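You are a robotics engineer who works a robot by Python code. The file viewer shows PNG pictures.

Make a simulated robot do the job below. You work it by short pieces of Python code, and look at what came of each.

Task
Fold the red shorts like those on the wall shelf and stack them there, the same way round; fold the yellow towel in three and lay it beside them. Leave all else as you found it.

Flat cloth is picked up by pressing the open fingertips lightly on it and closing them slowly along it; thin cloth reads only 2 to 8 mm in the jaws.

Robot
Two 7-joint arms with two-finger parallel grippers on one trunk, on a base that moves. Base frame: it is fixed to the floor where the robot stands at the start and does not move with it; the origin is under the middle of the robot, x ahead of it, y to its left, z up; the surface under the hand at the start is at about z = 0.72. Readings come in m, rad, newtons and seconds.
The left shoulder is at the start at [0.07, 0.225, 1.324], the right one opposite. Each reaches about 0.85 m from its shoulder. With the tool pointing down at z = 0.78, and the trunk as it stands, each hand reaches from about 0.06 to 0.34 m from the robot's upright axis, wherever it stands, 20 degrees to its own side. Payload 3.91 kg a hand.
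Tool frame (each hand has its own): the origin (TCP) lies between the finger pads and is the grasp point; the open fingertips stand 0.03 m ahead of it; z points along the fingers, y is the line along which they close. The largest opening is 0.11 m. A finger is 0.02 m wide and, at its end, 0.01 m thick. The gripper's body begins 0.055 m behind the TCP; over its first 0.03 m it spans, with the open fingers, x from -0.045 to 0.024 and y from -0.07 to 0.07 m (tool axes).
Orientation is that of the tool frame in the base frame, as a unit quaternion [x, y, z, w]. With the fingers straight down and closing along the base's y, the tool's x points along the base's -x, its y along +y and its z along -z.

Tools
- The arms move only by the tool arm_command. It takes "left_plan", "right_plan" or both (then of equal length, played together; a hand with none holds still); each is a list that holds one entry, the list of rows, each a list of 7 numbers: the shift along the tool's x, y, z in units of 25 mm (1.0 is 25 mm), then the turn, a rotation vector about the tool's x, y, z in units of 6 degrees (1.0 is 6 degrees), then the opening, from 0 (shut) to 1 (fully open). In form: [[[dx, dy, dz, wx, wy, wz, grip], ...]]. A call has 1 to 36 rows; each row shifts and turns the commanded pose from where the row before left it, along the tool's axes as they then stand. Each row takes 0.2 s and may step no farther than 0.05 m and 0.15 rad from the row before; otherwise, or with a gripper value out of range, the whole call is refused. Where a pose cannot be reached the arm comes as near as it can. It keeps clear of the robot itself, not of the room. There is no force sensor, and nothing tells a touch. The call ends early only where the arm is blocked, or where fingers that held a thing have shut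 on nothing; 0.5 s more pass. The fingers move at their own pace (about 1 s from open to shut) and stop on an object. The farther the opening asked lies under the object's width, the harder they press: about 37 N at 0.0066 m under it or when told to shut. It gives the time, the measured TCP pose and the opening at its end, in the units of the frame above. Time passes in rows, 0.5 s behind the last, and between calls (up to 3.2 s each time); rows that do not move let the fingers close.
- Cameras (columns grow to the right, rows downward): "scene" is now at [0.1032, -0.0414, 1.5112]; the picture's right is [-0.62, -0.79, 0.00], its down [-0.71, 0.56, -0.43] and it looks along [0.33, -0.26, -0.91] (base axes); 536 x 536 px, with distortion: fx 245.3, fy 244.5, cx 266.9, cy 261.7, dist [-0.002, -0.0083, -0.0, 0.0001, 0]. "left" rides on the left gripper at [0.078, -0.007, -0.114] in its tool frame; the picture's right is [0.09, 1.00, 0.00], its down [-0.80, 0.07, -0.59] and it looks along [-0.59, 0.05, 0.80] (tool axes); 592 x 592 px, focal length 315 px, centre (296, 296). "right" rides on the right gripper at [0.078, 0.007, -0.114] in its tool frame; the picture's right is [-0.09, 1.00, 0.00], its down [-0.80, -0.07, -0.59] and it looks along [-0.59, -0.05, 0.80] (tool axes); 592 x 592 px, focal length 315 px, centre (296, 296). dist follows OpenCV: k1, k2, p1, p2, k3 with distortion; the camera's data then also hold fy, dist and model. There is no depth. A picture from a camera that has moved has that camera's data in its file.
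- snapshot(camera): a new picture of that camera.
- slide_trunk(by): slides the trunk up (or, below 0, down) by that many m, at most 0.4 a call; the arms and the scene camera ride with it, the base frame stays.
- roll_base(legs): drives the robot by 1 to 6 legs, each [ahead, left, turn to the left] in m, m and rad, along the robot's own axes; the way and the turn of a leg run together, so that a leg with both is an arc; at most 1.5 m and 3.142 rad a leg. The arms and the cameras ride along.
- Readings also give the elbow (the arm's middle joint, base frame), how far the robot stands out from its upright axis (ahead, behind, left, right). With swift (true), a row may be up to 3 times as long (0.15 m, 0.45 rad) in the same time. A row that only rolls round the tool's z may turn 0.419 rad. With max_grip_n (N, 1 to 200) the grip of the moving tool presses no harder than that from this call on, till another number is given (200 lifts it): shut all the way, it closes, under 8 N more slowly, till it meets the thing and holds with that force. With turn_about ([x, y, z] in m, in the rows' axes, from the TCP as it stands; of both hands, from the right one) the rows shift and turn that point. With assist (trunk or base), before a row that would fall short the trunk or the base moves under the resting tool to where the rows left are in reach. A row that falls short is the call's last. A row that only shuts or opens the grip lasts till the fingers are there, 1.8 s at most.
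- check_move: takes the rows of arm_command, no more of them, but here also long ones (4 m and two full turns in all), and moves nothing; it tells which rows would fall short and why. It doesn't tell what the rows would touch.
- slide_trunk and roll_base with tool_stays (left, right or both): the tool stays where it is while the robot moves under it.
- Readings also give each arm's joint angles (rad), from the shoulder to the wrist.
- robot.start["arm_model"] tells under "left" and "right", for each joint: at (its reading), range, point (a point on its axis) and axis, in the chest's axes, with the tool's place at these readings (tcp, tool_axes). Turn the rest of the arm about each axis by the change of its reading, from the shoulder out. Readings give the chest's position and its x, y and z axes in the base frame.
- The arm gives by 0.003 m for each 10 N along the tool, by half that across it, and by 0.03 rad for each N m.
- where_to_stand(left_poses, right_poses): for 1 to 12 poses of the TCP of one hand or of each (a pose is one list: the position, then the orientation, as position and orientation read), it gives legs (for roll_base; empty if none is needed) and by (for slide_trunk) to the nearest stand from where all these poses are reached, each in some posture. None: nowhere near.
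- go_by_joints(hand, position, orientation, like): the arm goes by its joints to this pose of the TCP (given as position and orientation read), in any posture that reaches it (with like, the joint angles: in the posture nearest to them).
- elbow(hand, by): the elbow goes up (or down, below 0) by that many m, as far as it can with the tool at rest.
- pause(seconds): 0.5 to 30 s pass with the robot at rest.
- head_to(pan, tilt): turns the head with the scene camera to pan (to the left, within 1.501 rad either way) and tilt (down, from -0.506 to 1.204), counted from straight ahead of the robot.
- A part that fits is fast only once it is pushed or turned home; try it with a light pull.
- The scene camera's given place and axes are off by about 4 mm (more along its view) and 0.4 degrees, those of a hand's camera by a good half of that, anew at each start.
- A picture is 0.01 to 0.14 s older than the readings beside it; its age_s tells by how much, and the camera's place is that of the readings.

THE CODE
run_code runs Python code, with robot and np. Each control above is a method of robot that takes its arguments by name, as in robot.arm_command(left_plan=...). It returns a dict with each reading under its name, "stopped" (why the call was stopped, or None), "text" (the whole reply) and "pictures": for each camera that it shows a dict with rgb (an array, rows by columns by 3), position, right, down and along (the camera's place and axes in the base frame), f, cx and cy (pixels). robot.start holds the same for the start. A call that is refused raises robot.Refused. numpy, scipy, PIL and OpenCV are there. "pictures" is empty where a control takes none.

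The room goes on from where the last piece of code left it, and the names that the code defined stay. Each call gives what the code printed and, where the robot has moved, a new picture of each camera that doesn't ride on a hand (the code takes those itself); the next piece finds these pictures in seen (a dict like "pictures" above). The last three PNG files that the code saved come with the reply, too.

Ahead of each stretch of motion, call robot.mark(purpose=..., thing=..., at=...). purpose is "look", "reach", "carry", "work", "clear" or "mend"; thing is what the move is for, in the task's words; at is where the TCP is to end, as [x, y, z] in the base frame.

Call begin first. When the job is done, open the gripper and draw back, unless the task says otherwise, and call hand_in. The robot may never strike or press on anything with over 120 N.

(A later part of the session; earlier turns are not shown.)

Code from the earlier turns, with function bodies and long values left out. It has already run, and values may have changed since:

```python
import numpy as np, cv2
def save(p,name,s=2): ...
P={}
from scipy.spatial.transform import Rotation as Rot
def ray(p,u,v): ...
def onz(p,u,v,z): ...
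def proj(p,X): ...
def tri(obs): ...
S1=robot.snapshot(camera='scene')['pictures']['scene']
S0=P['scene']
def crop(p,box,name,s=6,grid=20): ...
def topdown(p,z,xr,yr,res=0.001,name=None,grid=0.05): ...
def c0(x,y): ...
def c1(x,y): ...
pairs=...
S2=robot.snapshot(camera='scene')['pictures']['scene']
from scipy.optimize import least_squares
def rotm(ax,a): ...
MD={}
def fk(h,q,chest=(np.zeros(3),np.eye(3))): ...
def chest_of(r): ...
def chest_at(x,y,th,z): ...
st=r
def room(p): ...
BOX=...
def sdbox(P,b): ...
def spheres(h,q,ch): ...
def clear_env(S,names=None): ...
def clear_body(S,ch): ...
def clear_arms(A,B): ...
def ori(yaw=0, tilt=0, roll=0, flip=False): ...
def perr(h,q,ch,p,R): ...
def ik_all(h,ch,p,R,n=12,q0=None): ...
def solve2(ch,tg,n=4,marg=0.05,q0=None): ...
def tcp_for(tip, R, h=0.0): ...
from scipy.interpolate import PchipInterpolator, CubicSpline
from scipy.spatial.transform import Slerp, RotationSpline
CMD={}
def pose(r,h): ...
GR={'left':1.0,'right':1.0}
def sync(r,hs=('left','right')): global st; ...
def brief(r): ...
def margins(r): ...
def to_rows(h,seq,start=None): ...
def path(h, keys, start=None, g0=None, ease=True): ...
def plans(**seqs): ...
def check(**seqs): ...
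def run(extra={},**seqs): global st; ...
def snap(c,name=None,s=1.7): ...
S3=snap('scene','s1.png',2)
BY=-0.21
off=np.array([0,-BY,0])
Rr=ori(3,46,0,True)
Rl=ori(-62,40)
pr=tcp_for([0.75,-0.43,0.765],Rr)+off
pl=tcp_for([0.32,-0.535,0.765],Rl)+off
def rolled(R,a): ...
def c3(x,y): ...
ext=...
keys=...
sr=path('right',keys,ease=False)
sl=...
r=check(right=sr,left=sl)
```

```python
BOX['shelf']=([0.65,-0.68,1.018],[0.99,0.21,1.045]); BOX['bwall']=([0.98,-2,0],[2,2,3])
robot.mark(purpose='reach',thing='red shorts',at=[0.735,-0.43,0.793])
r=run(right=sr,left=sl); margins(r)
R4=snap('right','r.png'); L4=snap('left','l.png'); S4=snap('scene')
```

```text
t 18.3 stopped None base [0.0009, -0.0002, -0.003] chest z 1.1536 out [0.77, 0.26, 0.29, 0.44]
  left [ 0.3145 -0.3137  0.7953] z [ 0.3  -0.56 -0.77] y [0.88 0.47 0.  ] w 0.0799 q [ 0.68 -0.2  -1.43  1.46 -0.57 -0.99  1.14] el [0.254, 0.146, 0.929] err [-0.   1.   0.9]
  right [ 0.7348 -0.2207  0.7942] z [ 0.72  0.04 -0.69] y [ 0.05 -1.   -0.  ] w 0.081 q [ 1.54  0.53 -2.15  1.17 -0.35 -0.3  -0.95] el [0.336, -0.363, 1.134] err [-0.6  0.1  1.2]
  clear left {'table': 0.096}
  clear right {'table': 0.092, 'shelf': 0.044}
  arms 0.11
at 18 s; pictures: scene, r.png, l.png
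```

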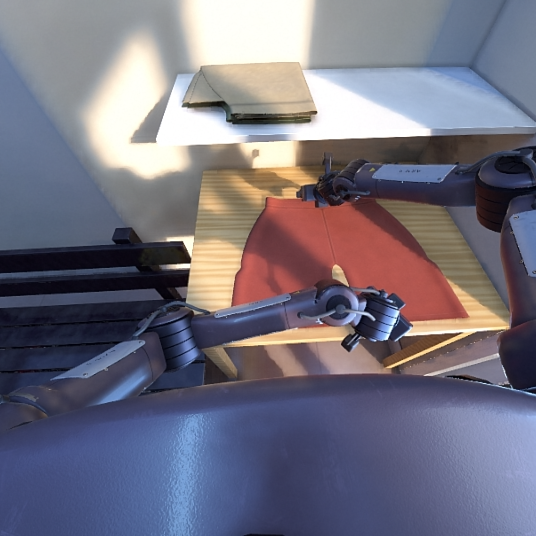

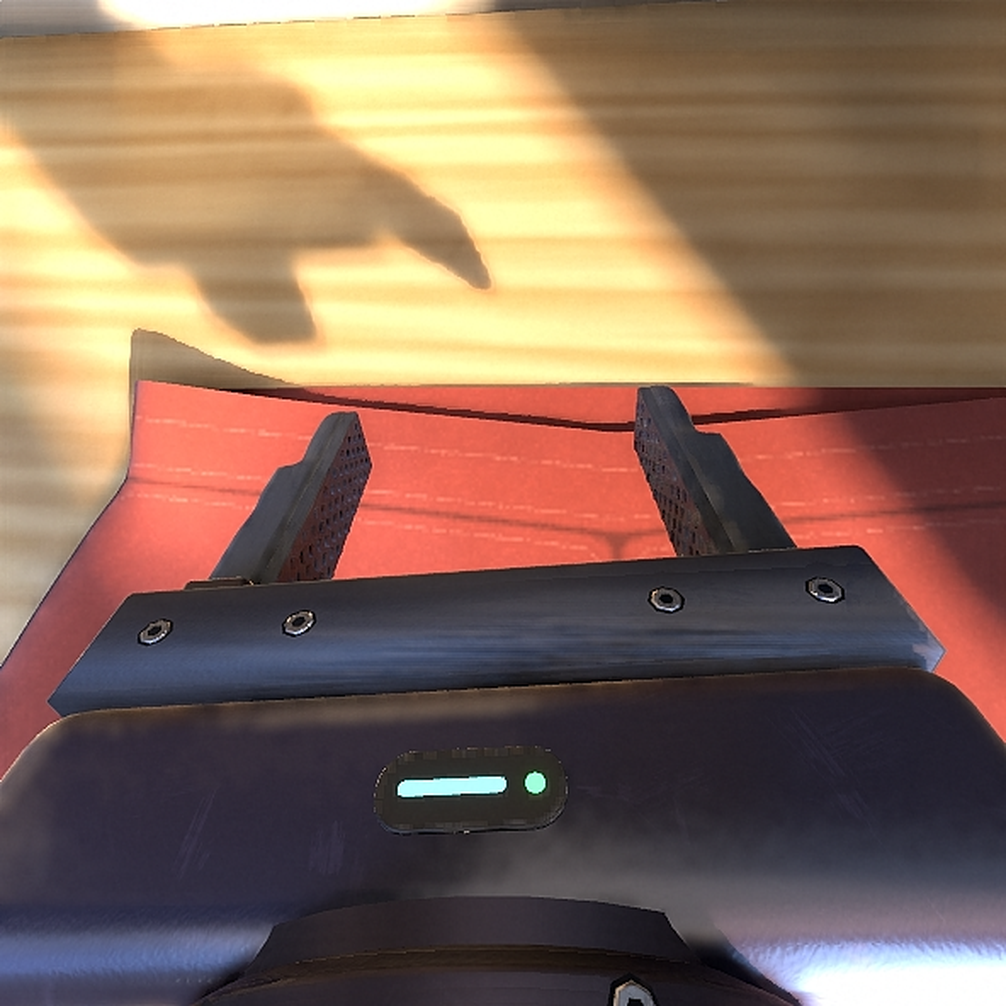

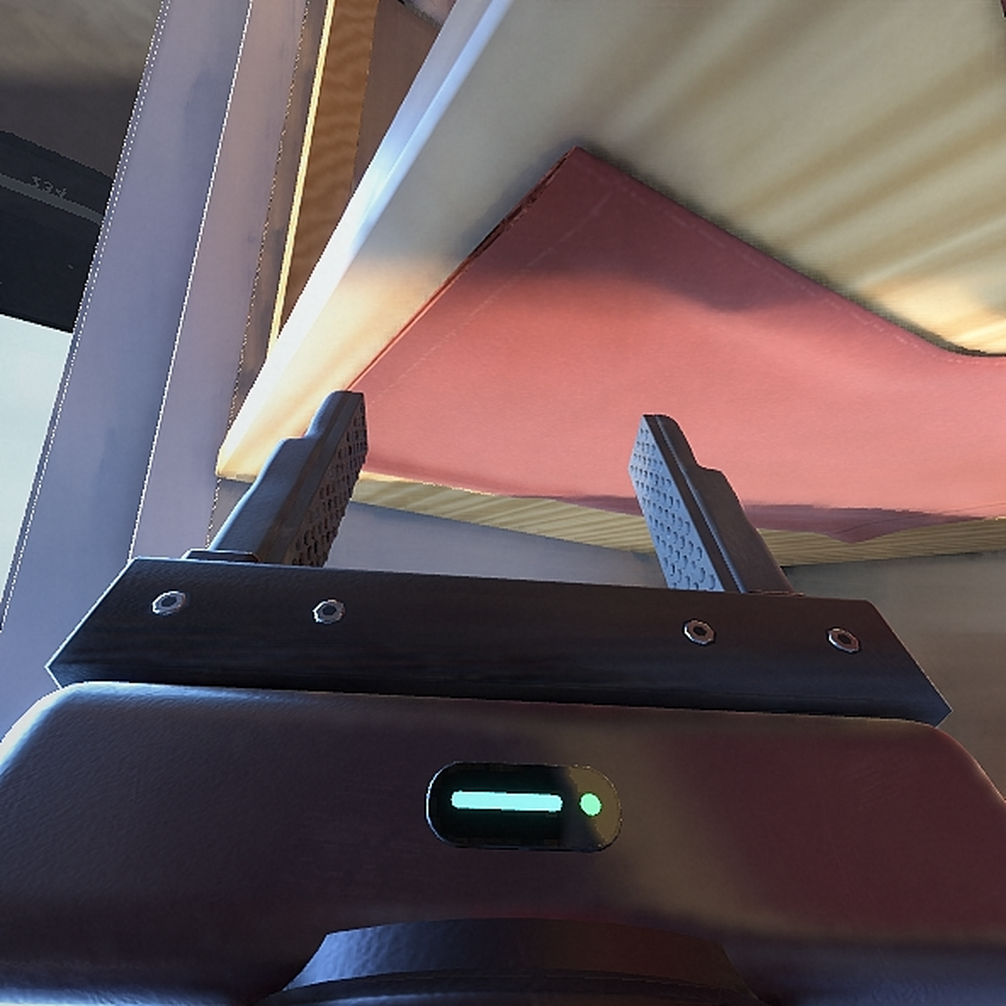

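```python
BY=-0.195; off=np.array([0,-BY,0])
gr=tcp_for([0.757,-0.432,0.72],Rr); gl=tcp_for([0.325,-0.542,0.72],Rl)
r=check(right=path('right',[(5,gr+off,Rr,0.72)]),left=path('left',[(5,gl+off,Rl,0.72)]))
print(tri([(R4,138/1.7,381/1.7),(S3,533/2,393/2),(S2,84/2,795/2)]))
topdown(R4,0.723,(0.6,0.9),(-0.45,0.0),res=0.0005,name='t1.png')
if 'every row is in reach' in r['text']:
    r=robot.roll_base(legs=[[0.0,BY,0.0]]); sync(r); brief(r); margins(r)
    R5=snap('right','r.png'); L5=snap('left','l.png'); S5=snap('scene')
```

```text
left hand would fall short: row 4, 5 (row 4: the arm would meet the robot's body; short by 0.011 m and 0.0 rad; no clear posture reaches the last pose from here; it does with the base -0.071 m ahead and -0.071 to the left; it does with the tool turned by [-0.087, 0.175, -0.175] rad about the base axes; with assist the robot looks for a place from which the rows are in reach)
(array([ 0.7915, -0.0703,  0.7312]), [0.003268397700876741, 0.004492954637688933, 0.0069047974055897725])
at 18 s; pictures: scene, t1.png
```

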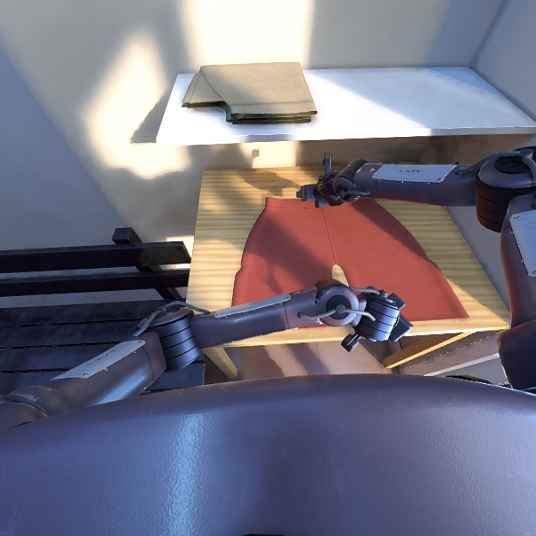

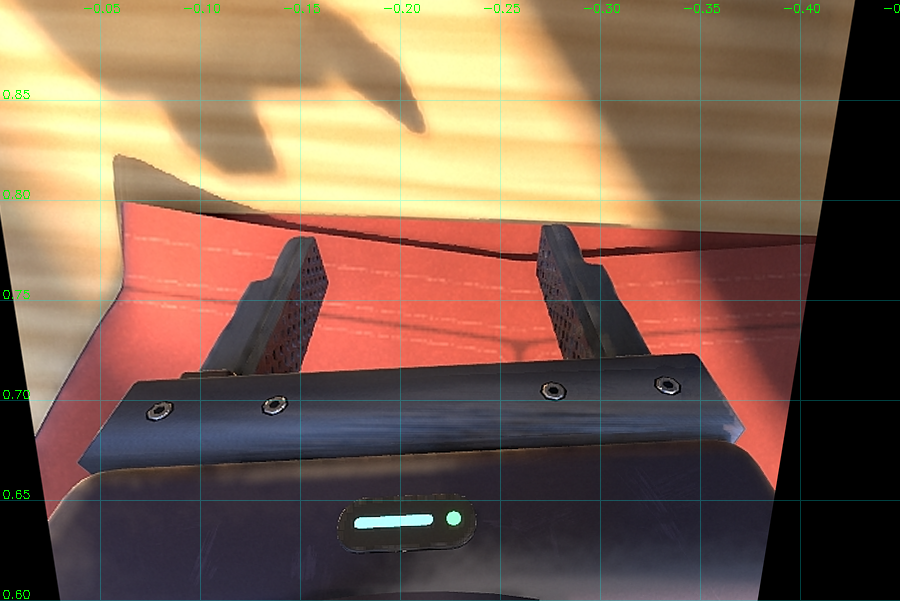

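```python
for bx,by,yaw,tl in [(-0.02,-0.205,-62,40),(-0.02,-0.21,-55,40),(0,-0.2,-72,42),(-0.03,-0.22,-50,40),(-0.015,-0.2,-66,41)]:
    off=np.array([-bx,-by,0]); Rl_=ori(yaw,tl); gl=tcp_for([0.325,-0.544,0.718],Rl_)
    print(bx,by,yaw,tl); r=check(right=path('right',[(5,gr+off,Rr,0.72)]),left=path('left',[(5,gl+off,Rl_,0.72)]))
    q=ik_all('right',chest_of(st),gr+off,Rr,1,np.array(st['right_joint angles']))
    if q: print('  elbow y',fk('right',q[0],chest_of(st))[2][3]-off)
```

```text
-0.02 -0.205 -62 40
every row is in reach
-0.02 -0.21 -55 40
left hand would fall short: row 3, 4, 5 (row 3: the arm would meet the robot's body; short by 0.006 m and 0.017 rad; no clear posture reaches the last pose from here; it does with the base -0.071 m ahead and -0.071 to the left; it does with the tool turned by [-0.122, 0.157, -0.175] rad about the base axes; with assist the robot looks for a place from which the rows are in reach)
0 -0.2 -72 42
every row is in reach
-0.03 -0.22 -50 40
left hand would fall short: row 5 (row 5: the arm would meet the robot's body; short by 0.008 m and 0.035 rad; the last pose is in reach with the trunk moved by -0.05 m; with assist the robot looks for a place from which the rows are in reach)
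-0.015 -0.2 -66 41
every row is in reach
at 18 s; pictures: scene
```

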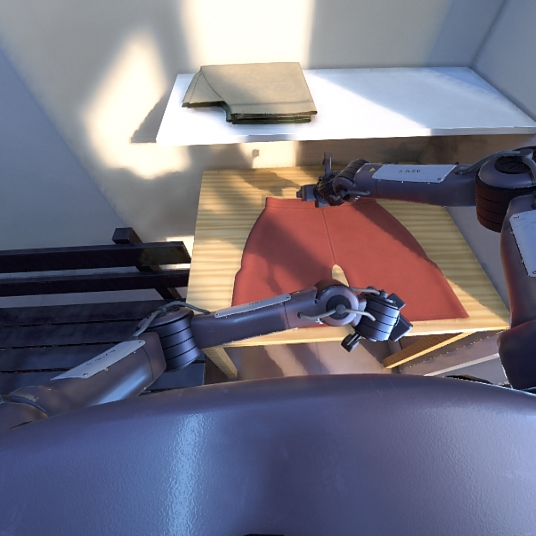

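```python
r=robot.roll_base(legs=[[-0.015,-0.2,0.0]]); sync(r); brief(r); margins(r)
R5=snap('right','r.png'); L5=snap('left','l.png'); S5=snap('scene')
topdown(R5,0.723,(0.65,0.9),(-0.6,-0.2),res=0.0005,name='t1.png',grid=0.02)
```

```text
t 20.4 stopped None base [-0.0194, -0.1977, -0.001] chest z 1.1536 out [0.76, 0.26, 0.29, 0.44]
  left [ 0.2983 -0.5119  0.7952] z [ 0.3  -0.57 -0.77] y [ 0.88  0.47 -0.  ] w 0.0799 q [ 0.68 -0.2  -1.43  1.46 -0.58 -0.99  1.14] el [0.2389, -0.051, 0.929] err [0. 0. 0.]
  right [ 0.719  -0.4195  0.7935] z [ 0.72  0.04 -0.69] y [ 0.05 -1.   -0.  ] w 0.081 q [ 1.54  0.53 -2.16  1.17 -0.35 -0.3  -0.96] el [0.321, -0.56, 1.135] err [0. 0. 0.]
  clear left {'table': 0.099}
  clear right {'table': 0.091, 'shelf': 0.051, 'rwall': 0.065}
  arms 0.109
at 20 s; pictures: scene, r.png, l.png, t1.png
```

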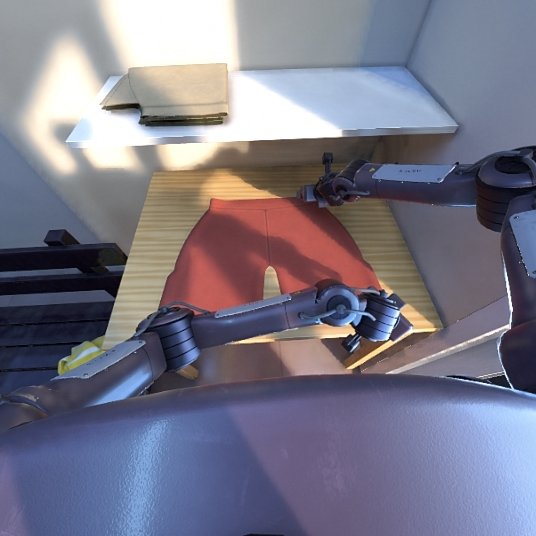

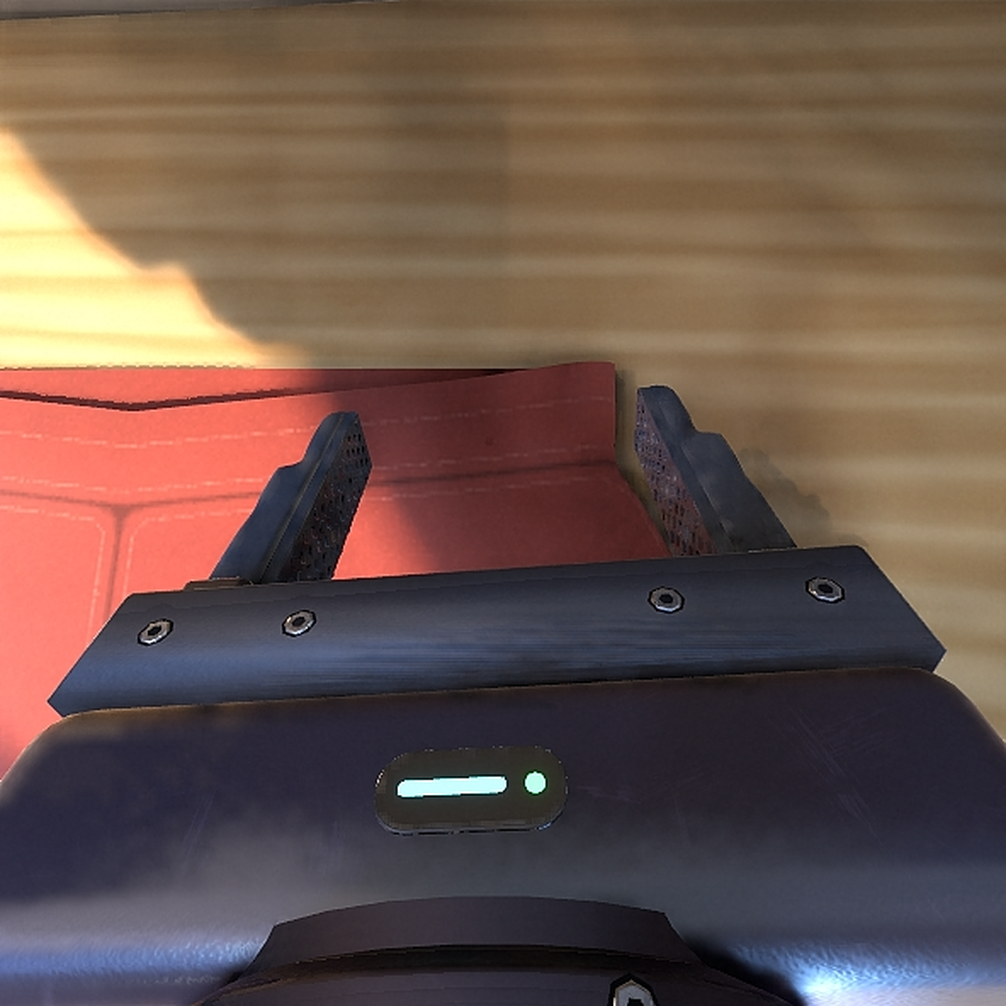

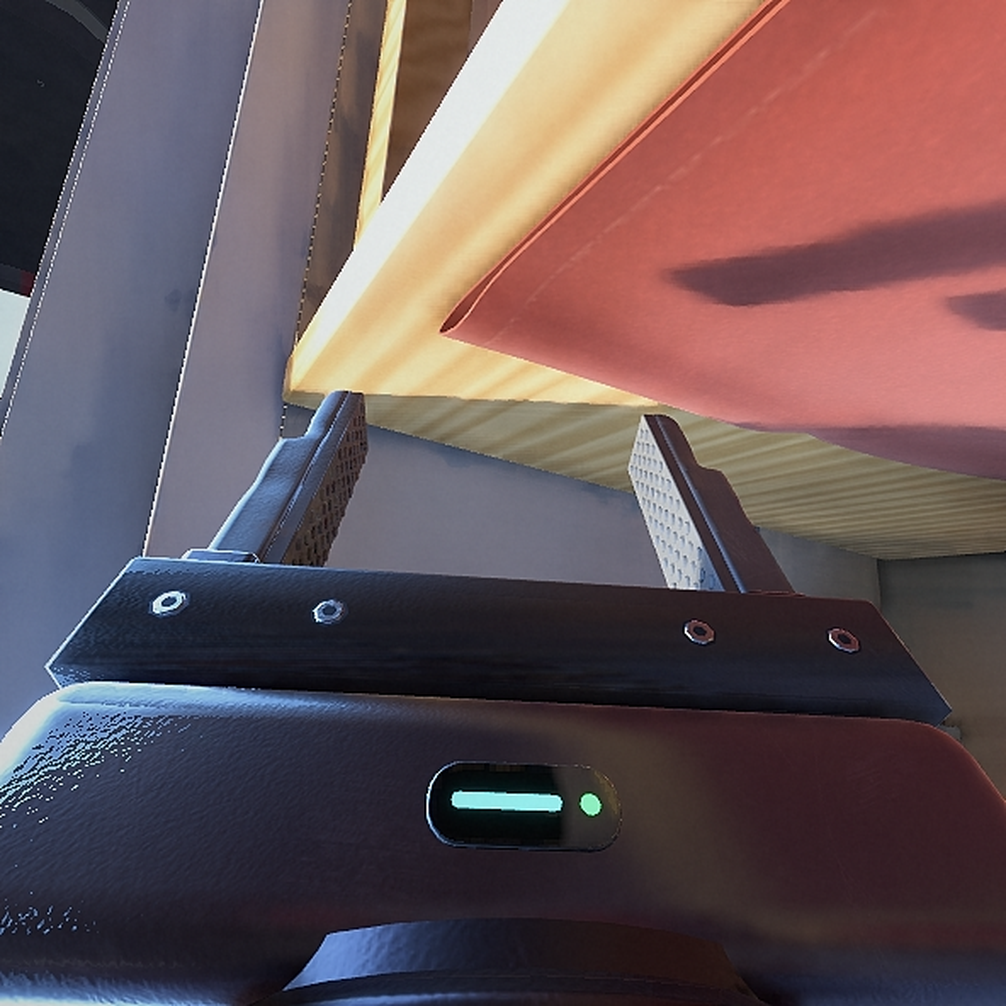

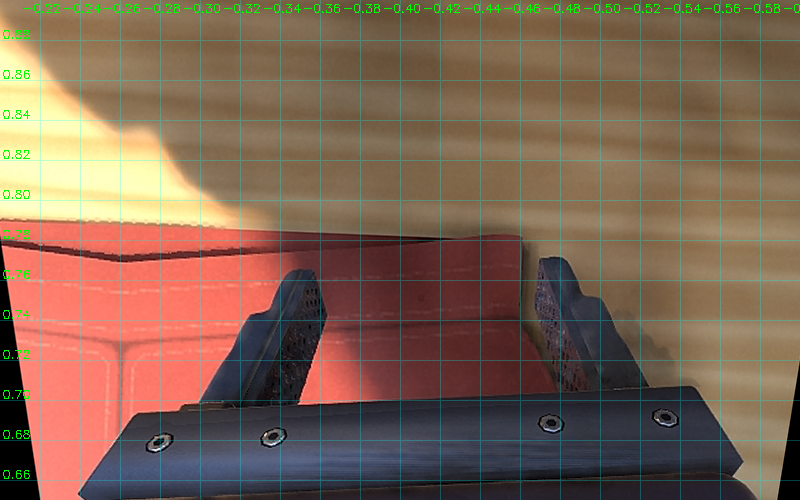

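```python
def px(p,x,y,s=1.7): return (p,(x+.5)/s-.5,(y+.5)/s-.5)
print('junction',tri([px(R4,622,536),px(R5,121,508)]))
print('V',tri([px(R4,615,431),px(R5,132,410)]))
print('waistR',tri([px(R5,615,364),(S3,746/2,387/2)]))
print('hemR',onz(*px(L5,441,331),0.722),tri([px(L5,441,331),(S3,937/2,633/2)]),tri([px(L5,441,331),(S2,505/2,622/2)]))
print('inner hem',tri([px(L4,577,147),(S3,728/2,648/2),(S1,792/2,803/2)]))
print('table corner',tri([px(L5,289,390),px(L4,218,472),(S3,1033/2,651/2)]))
print('left hem',onz(P['left'],820/2,220/2,0.722),onz(P['left'],213/2,129/2,0.722),onz(P['left'],53/2,105/2,0.722))
print('shelf FR',tri([(S5,456,127),(S0,327.5,91.5),(S2,354/2,411/2)]))
```

```text
junction (array([ 0.7281, -0.2614,  0.7243]), [0.0003331069166416133, 0.0003331069166415879])
V (array([ 0.7696, -0.2609,  0.7234]), [0.00022474674531928123, 0.0002247467453194256])
waistR (array([ 0.7775, -0.4617,  0.7287]), [0.0018968886316023065, 0.001896888631602502])
hemR [ 0.301  -0.5709  0.722 ] (array([ 0.2946, -0.5566,  0.7315]), [0.0004826433602541405, 0.000482643360254162]) (array([ 0.2931, -0.5508,  0.735 ]), [0.00028456945024859446, 0.00028456945024858845])
inner hem (array([ 0.3077, -0.2814,  0.7231]), [0.0011019208401740704, 0.0024305045678042407, 0.0017280858768277626])
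table corner (array([ 0.2629, -0.6863,  0.7155]), [0.0029420057646743505, 0.0016409948377563532, 0.0020368728201868845])
left hem [0.3239 0.0717 0.722 ] [ 0.3125 -0.2132  0.722 ] [ 0.3098 -0.2818  0.722 ]
shelf FR (array([ 0.6171, -0.687 ,  1.0502]), [0.0005052307383987223, 0.0005295107116923833, 0.0008331394926835787])
at 20 s; pictures: none, as the robot has not moved
```

```python
Rr=ori(1,46,0,True); Rl=ori(-66,41)
gr=tcp_for([0.754,-0.431,0.7185],Rr); gl=tcp_for([0.324,-0.541,0.7185],Rl)
up=np.array([0,0,1.])
sr=path('right',[(4,gr+0.014*up,Rr,0.72),(8,gr,Rr,0.72)]); sl=path('left',[(4,gl+0.014*up,Rl,0.72),(8,gl,Rl,0.72)])
r=check(right=sr,left=sl)
robot.mark(purpose='reach',thing='red shorts',at=list(map(float,gr)))
if 'every row is in reach' in r['text']:
    r=run(right=sr,left=sl); margins(r)
    R6=snap('right','r.png'); L6=snap('left','l.png')
```

```text
every row is in reach
t 22.7 stopped None base [-0.0194, -0.1978, -0.001] chest z 1.1539 out [0.78, 0.26, 0.29, 0.41]
  left [ 0.3187 -0.5296  0.7509] z [ 0.27 -0.6  -0.75] y [0.91 0.41 0.01] w 0.0802 q [ 0.84 -0.26 -1.62  1.25 -0.49 -0.72  1.23] el [0.266, -0.067, 0.962] err [-0.4  0.3  3.2]
  right [ 0.74   -0.4307  0.75  ] z [ 0.72  0.01 -0.69] y [ 0.01 -1.   -0.01] w 0.0807 q [ 1.4   0.42 -2.15  0.91 -0.28 -0.22 -0.96] el [0.329, -0.531, 1.097] err [0.6 0.6 3.5]
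  clear left {'table': 0.045, 'rwall': 0.147}
  clear right {'table': 0.049, 'shelf': 0.061, 'rwall': 0.097}
  arms 0.118
at 23 s; pictures: scene, r.png, l.png
```

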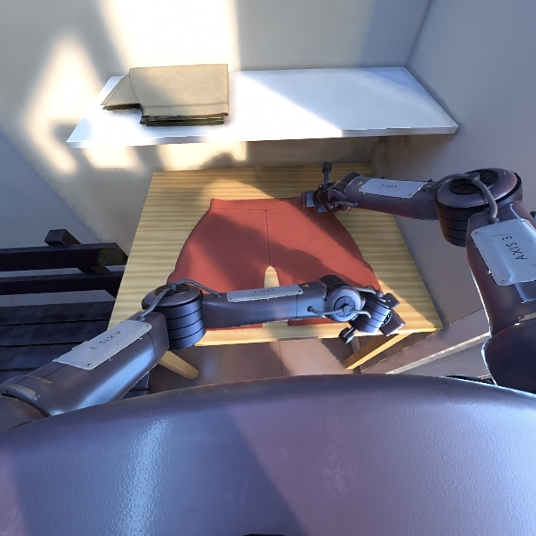

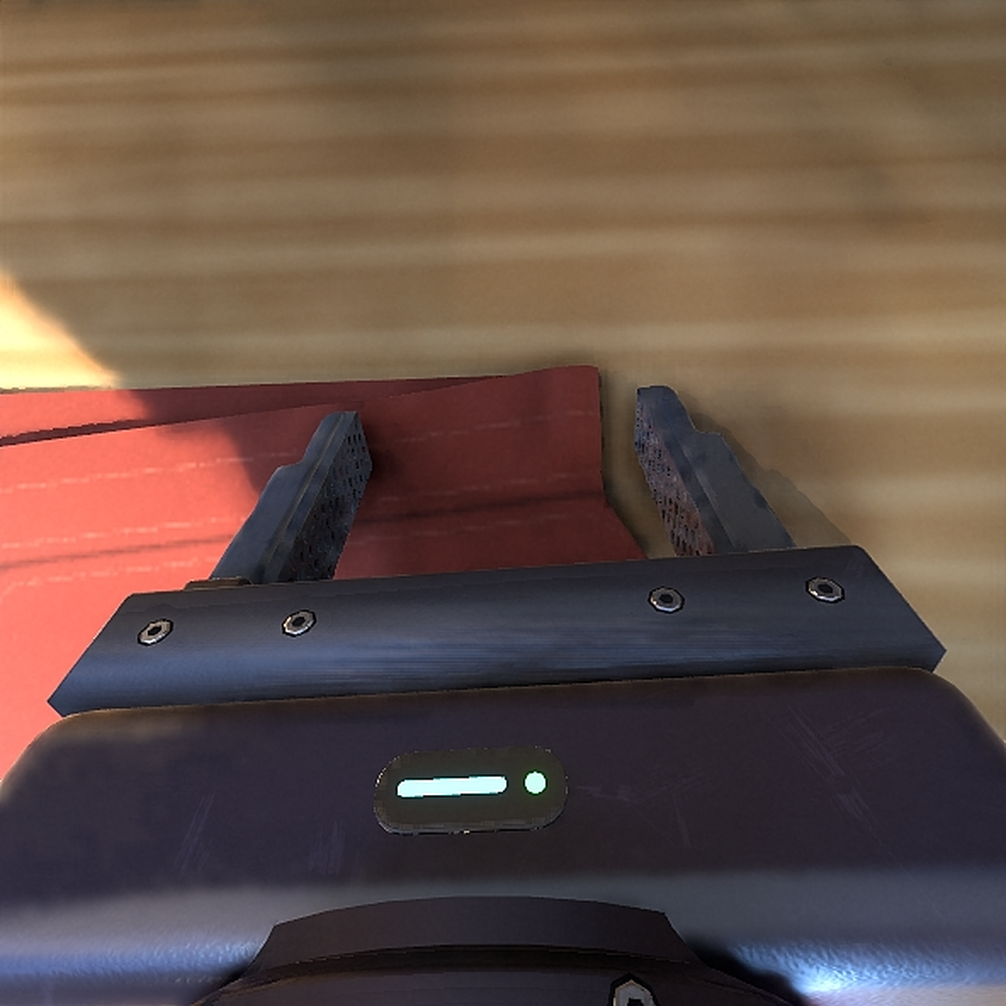

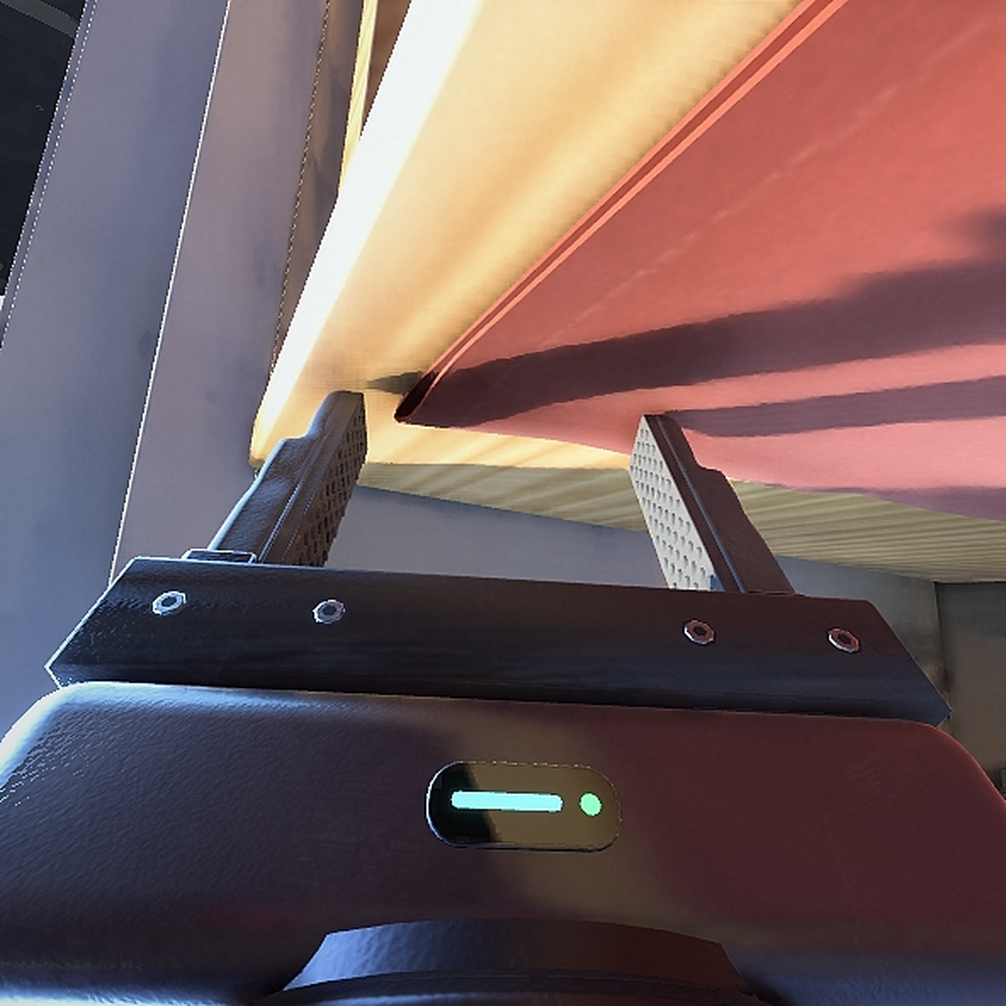

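```python
def hold(h,gs): return [(CMD[h][0].copy(),CMD[h][1].copy(),float(g)) for g in gs]
gs=list(np.linspace(0.72,0,13)[1:])+[0]
robot.mark(purpose='work',thing='red shorts',at=list(map(float,gr)))
r=run(right=hold('right',gs),left=hold('left',gs))
R7=snap('right','r.png'); L7=snap('left','l.png')
```

```text
t 37.9 stopped None base [-0.0194, -0.1978, -0.001] chest z 1.1538 out [0.78, 0.26, 0.29, 0.41]
  left [ 0.3205 -0.5289  0.7511] z [ 0.28 -0.6  -0.75] y [0.91 0.41 0.01] w 0.0067 q [ 0.84 -0.26 -1.62  1.25 -0.48 -0.72  1.22] el [0.266, -0.067, 0.962] err [1.4 1.  3.4]
  right [ 0.7394 -0.4294  0.7504] z [ 0.73  0.01 -0.69] y [ 0.02 -1.   -0.  ] w 0.0076 q [ 1.4   0.42 -2.15  0.92 -0.28 -0.23 -0.97] el [0.329, -0.531, 1.097] err [0.  1.9 3.9]
at 38 s; pictures: scene, r.png, l.png
```

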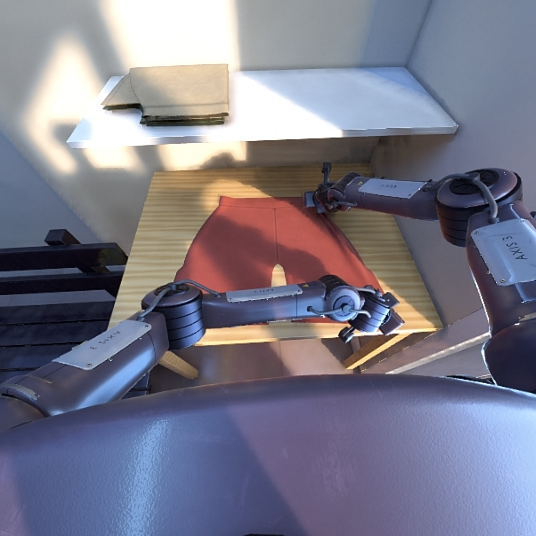

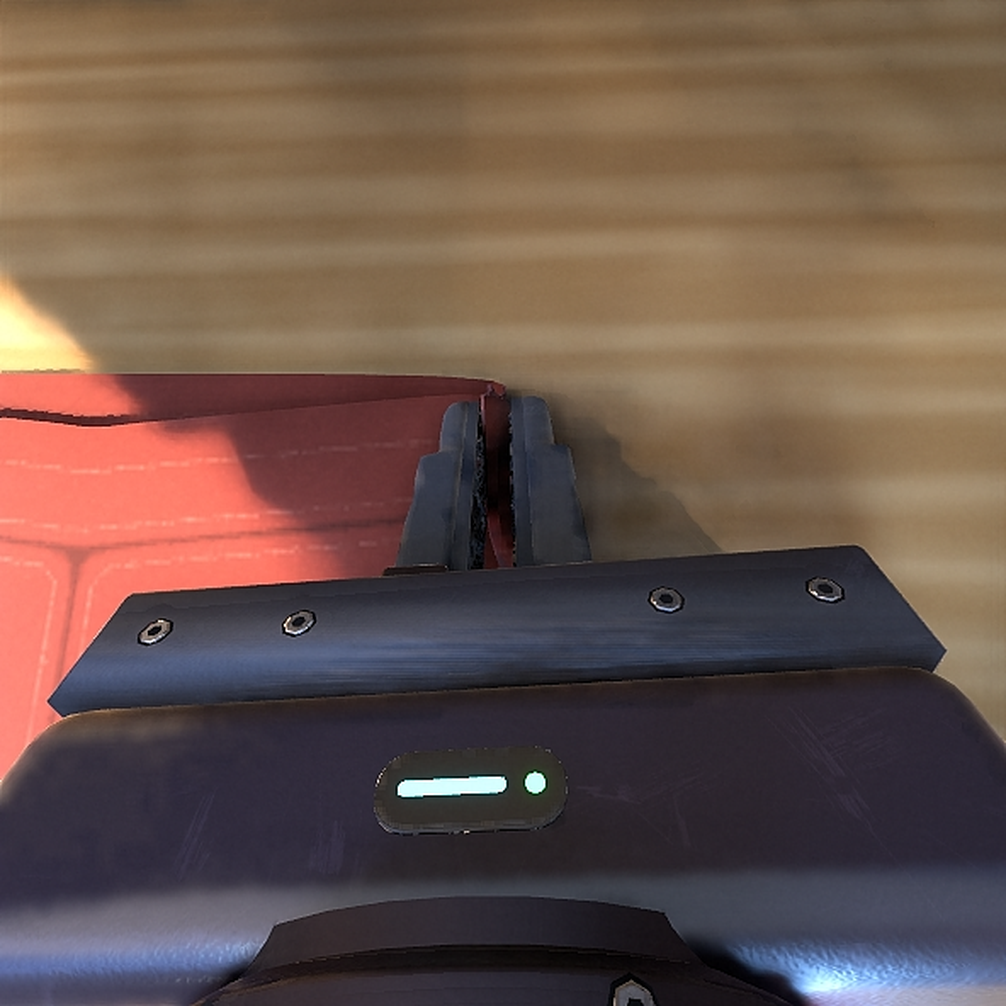

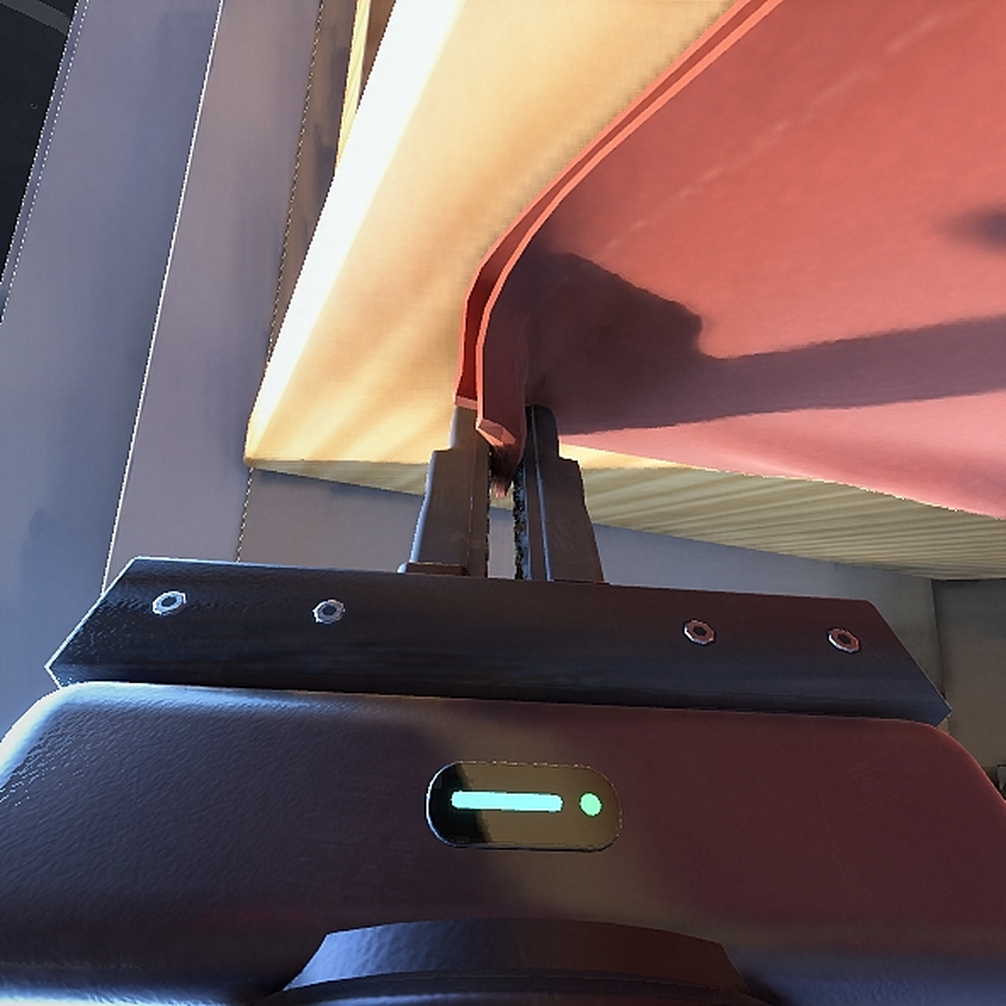

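```python
S7=snap('scene')
topdown(S7,0.723,(0.2,0.9),(-0.72,0.2),res=0.0008,name='t1.png')
print(onz(*px(R7,76,549),0.723),onz(*px(R7,97,425),0.723))
crop(R7,(240,200,360,340),'c0.png',7); crop(L7,(240,140,360,320),'c1.png',6)
```

```text
[ 0.7324 -0.2914  0.723 ] [ 0.7734 -0.2946  0.723 ]
at 38 s; pictures: t1.png, c0.png, c1.png
```

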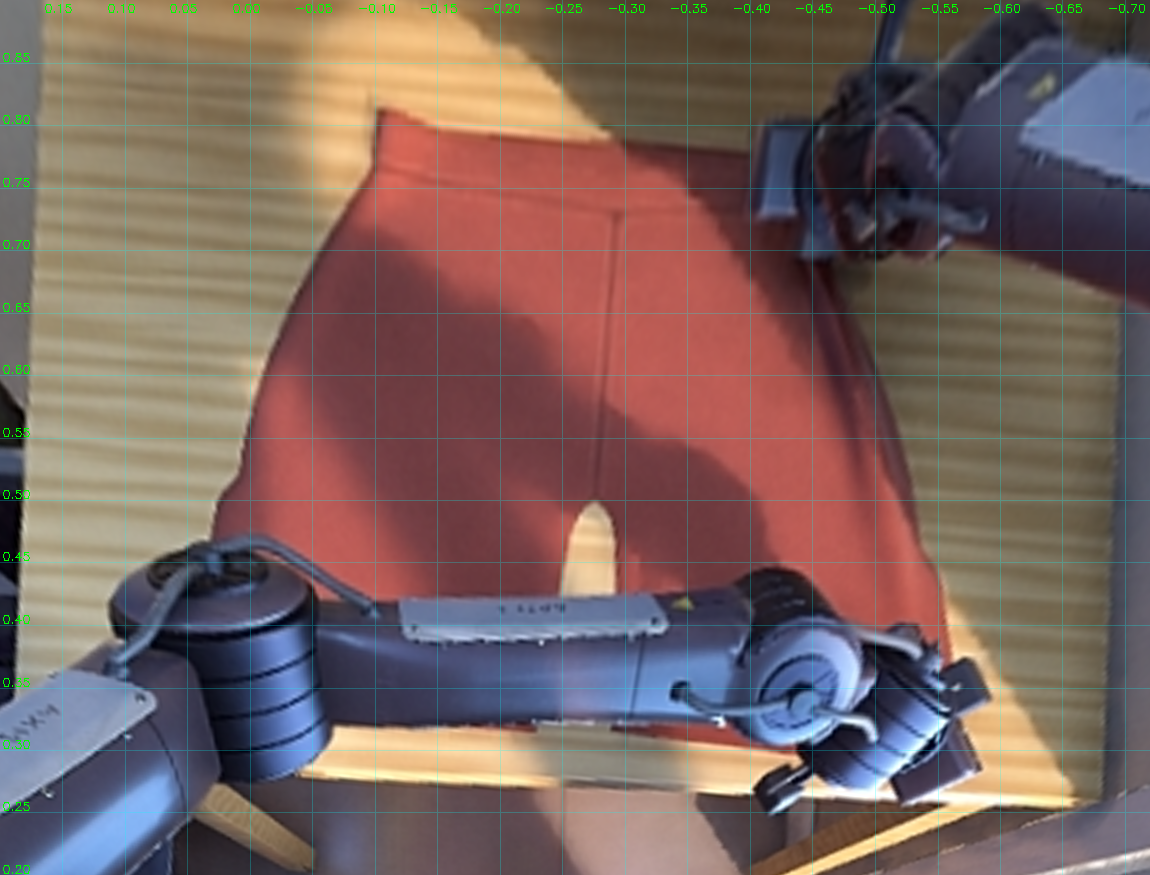

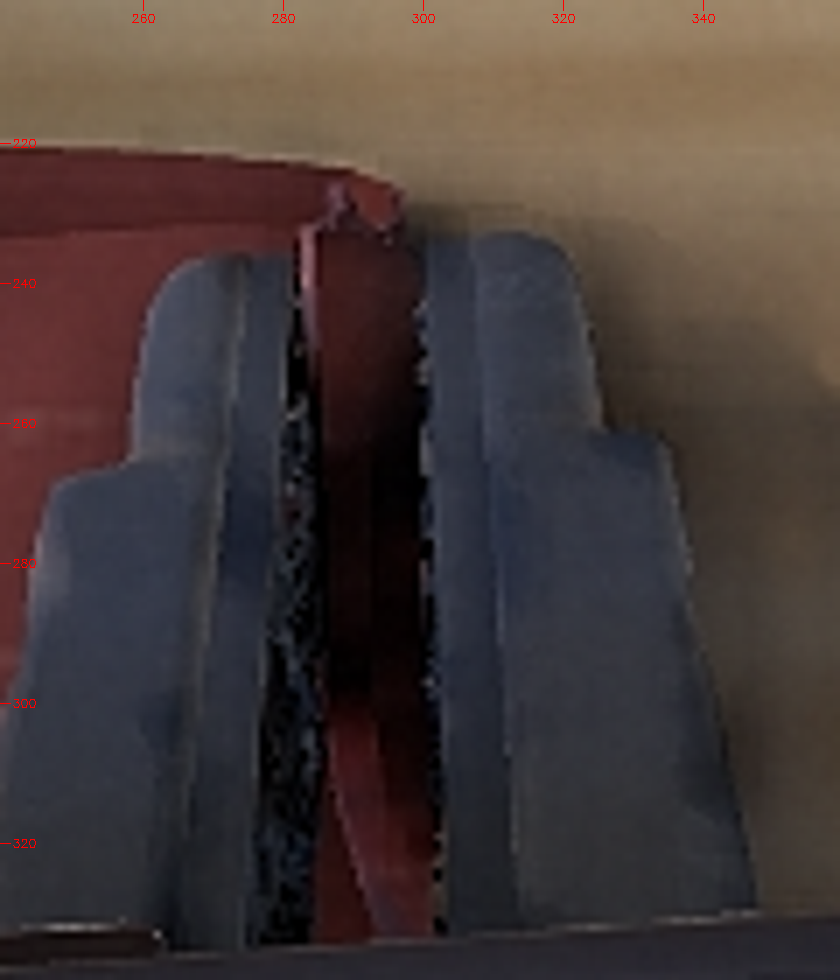

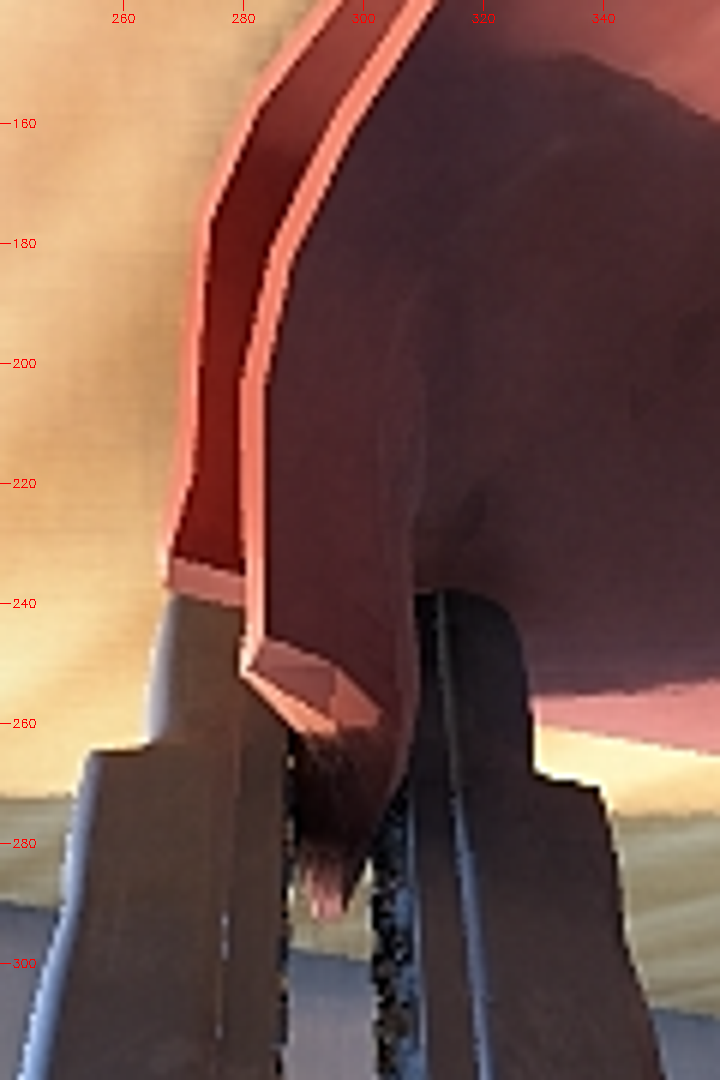

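```python
def T(tip,R): return np.array(tip,float)-0.03*R[:,2]   # TCP from the fingertips' centre
def K(n,tip,R,g=0.0): return (n,T(tip,R),R,g)
def tip_of(h,r=None):
    p,R=pose(r or st,h); return p+0.03*R[:,2]
print(tip_of('right'),tip_of('left'))
def Rw(yaw,tilt,roll=0): return rolled(ori(yaw,tilt,0,True),roll)
print(Rw(10,55,-25)[:,1],Rw(10,55,25)[:,1])
kr=[K(4,(0.760,-0.412,0.768),Rw(2,51)),K(9,(0.762,-0.37,0.80),Rw(4,58,-4)),K(16,(0.765,-0.285,0.812),Rw(8,61,-10))]
kl=[K(4,(0.340,-0.51,0.785),ori(-66,41)),K(9,(0.357,-0.425,0.865),ori(-60,35)),K(16,(0.372,-0.25,0.905),ori(-30,20))]
kr2=[K(22,(0.769,-0.215,0.80),Rw(10,60,-17)),K(27,(0.772,-0.175,0.772),Rw(12,57,-22)),K(31,(0.774,-0.16,0.748),Rw(12,55,-25))]
kl2=[K(22,(0.382,-0.11,0.87),ori(5,12,-10)),K(27,(0.387,-0.02,0.80),ori(30,10,-22)),K(31,(0.39,0.005,0.75),ori(40,10,-25))]
r=check(right=path('right',kr+kr2,ease=False),left=path('left',kl+kl2,ease=False))
def simulate(seqs,r=None,every=3,ch=None):
    r=r or st; ch=ch or chest_of(r); q={h:np.array(r[h+'_joint angles']) for h in('left','right')}
    n=max(len(s) for s in seqs.values())
    for i in range(n):
        for h,s in seqs.items():
            p,R,_=s[min(i,len(s)-1)]; lo,hi=MD[h]['rng'].T; q0=np.clip(q[h],lo+1e-3,hi-1e-3)
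            q[h]=least_squares(lambda x:np.r_[perr(h,x,ch,p,R),0.004*(x-q0)],q0,bounds=(lo,hi),max_nfev=30).x
        if i%every==every-1 or i==n-1:
            SS={h:spheres(h,q[h],ch)[0] for h in q}
            print(i+1,*['%s e%.3f %s'%(h[0],np.linalg.norm(perr(h,q[h],ch,*seqs[h][min(i,len(seqs[h])-1)][:2])),{k:round(float(v.min()),3) for k,v in clear_env(SS[h]).items() if v.min()<0.07}) for h in seqs],'arms %.3f'%clear_arms(*SS.values()).min())
    return q
simulate(dict(right=path('right',kr+kr2,ease=False),left=path('left',kl+kl2,ease=False)))
```

```text
[ 0.7612 -0.429   0.7298] [ 0.3288 -0.5469  0.7286]
[ 0.3961 -0.8504  0.3462] [-0.0813 -0.9346 -0.3462]
left hand would fall short: row 19, 20, 21, 22 (row 19: joint 5, 7 at its end (1 is at the shoulder); short by 0.009 m and 0.035 rad; another posture of the arm reaches the last pose; with assist the robot looks for a place from which the rows are in reach)
3 r e0.000 {'table': 0.07, 'shelf': 0.057} l e0.000 {} arms 0.106
6 r e0.000 {'shelf': 0.056} l e0.000 {} arms 0.078
9 r e0.000 {'shelf': 0.045} l e0.000 {} arms 0.066
12 r e0.000 {'shelf': 0.04} l e0.000 {} arms 0.090
15 r e0.000 {'shelf': 0.038} l e0.000 {} arms 0.099
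18 r e0.000 {'shelf': 0.04} l e0.000 {} arms 0.114
21 r e0.000 {'shelf': 0.047} l e0.012 {} arms 0.131
24 r e0.000 {'shelf': 0.058} l e0.008 {} arms 0.162
27 r e0.000 {'table': 0.057} l e0.000 {} arms 0.190
30 r e0.000 {'table': 0.041} l e0.000 {} arms 0.201
31 r e0.000 {'table': 0.035} l e0.000 {} arms 0.201
at 38 s; pictures: scene
```

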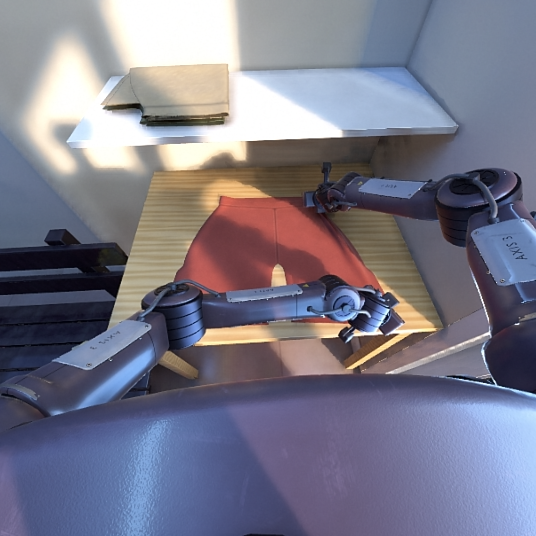

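```python
kr=[K(4,(0.760,-0.412,0.768),Rw(2,51)),K(9,(0.762,-0.37,0.80),Rw(3,58,-3)),K(16,(0.765,-0.285,0.812),Rw(4,61,-7))]
kr2=[K(22,(0.769,-0.215,0.80),Rw(5,60,-11)),K(27,(0.772,-0.175,0.772),Rw(5,58,-14)),K(31,(0.774,-0.16,0.748),Rw(5,56,-15))]
kl=[K(4,(0.340,-0.51,0.785),ori(-66,41)),K(9,(0.357,-0.425,0.86),ori(-60,36)),K(16,(0.372,-0.25,0.89),ori(-38,27))]
for kl2 in ([K(22,(0.382,-0.11,0.85),ori(-10,20,-8)),K(27,(0.387,-0.02,0.795),ori(18,14,-18)),K(31,(0.39,0.005,0.75),ori(32,10,-22))],
            [K(22,(0.382,-0.11,0.85),ori(-15,25,-10)),K(27,(0.387,-0.02,0.795),ori(10,18,-18)),K(31,(0.39,0.005,0.75),ori(25,14,-22))]):
    r=check(right=path('right',kr+kr2,ease=False),left=path('left',kl+kl2,ease=False))
```

```text
every row is in reach
every row is in reach
at 38 s; pictures: scene
```

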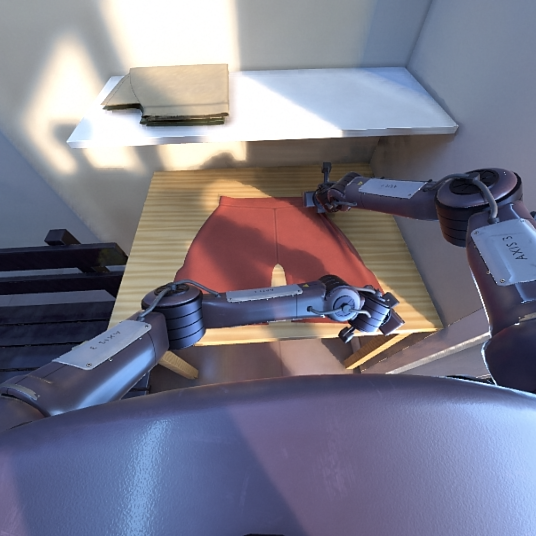

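```python
kl2=[K(22,(0.382,-0.11,0.85),ori(-10,20,-8)),K(27,(0.387,-0.02,0.795),ori(18,14,-18)),K(31,(0.39,0.005,0.75),ori(32,10,-22))]
sr=path('right',kr+kr2,ease=False)[:23]; sl=path('left',kl+kl2,ease=False)[:23]
robot.mark(purpose='work',thing='red shorts',at=list(map(float,sl[-1][0])))
r=run(right=sr,left=sl); margins(r)
R8=snap('right','r.png'); L8=snap('left','l.png'); S8=snap('scene','s1.png',2)
```

```text
t 43.7 stopped None base [-0.0194, -0.1978, -0.001] chest z 1.1537 out [0.79, 0.26, 0.52, 0.31]
  left [ 0.3735 -0.0832  0.8685] z [ 0.32 -0.2  -0.93] y [ 0.08  0.98 -0.18] w 0.0038 q [ 1.58  0.91 -1.73  2.34 -1.2  -0.39  2.88] el [0.256, 0.252, 1.153] err [-0.3  0.3 -0.2]
  right [ 0.7437 -0.2071  0.8105] z [ 0.86  0.07 -0.5 ] y [ 0.19 -0.97  0.17] w 0.007 q [ 1.43  0.06 -2.12  0.9  -0.3  -0.56 -1.07] el [0.351, -0.424, 1.1] err [-0.1  0.8 -0.7]
  clear left {}
  clear right {'table': 0.083, 'shelf': 0.051}
  arms 0.151
at 44 s; pictures: scene, r.png, l.png, s1.png
```

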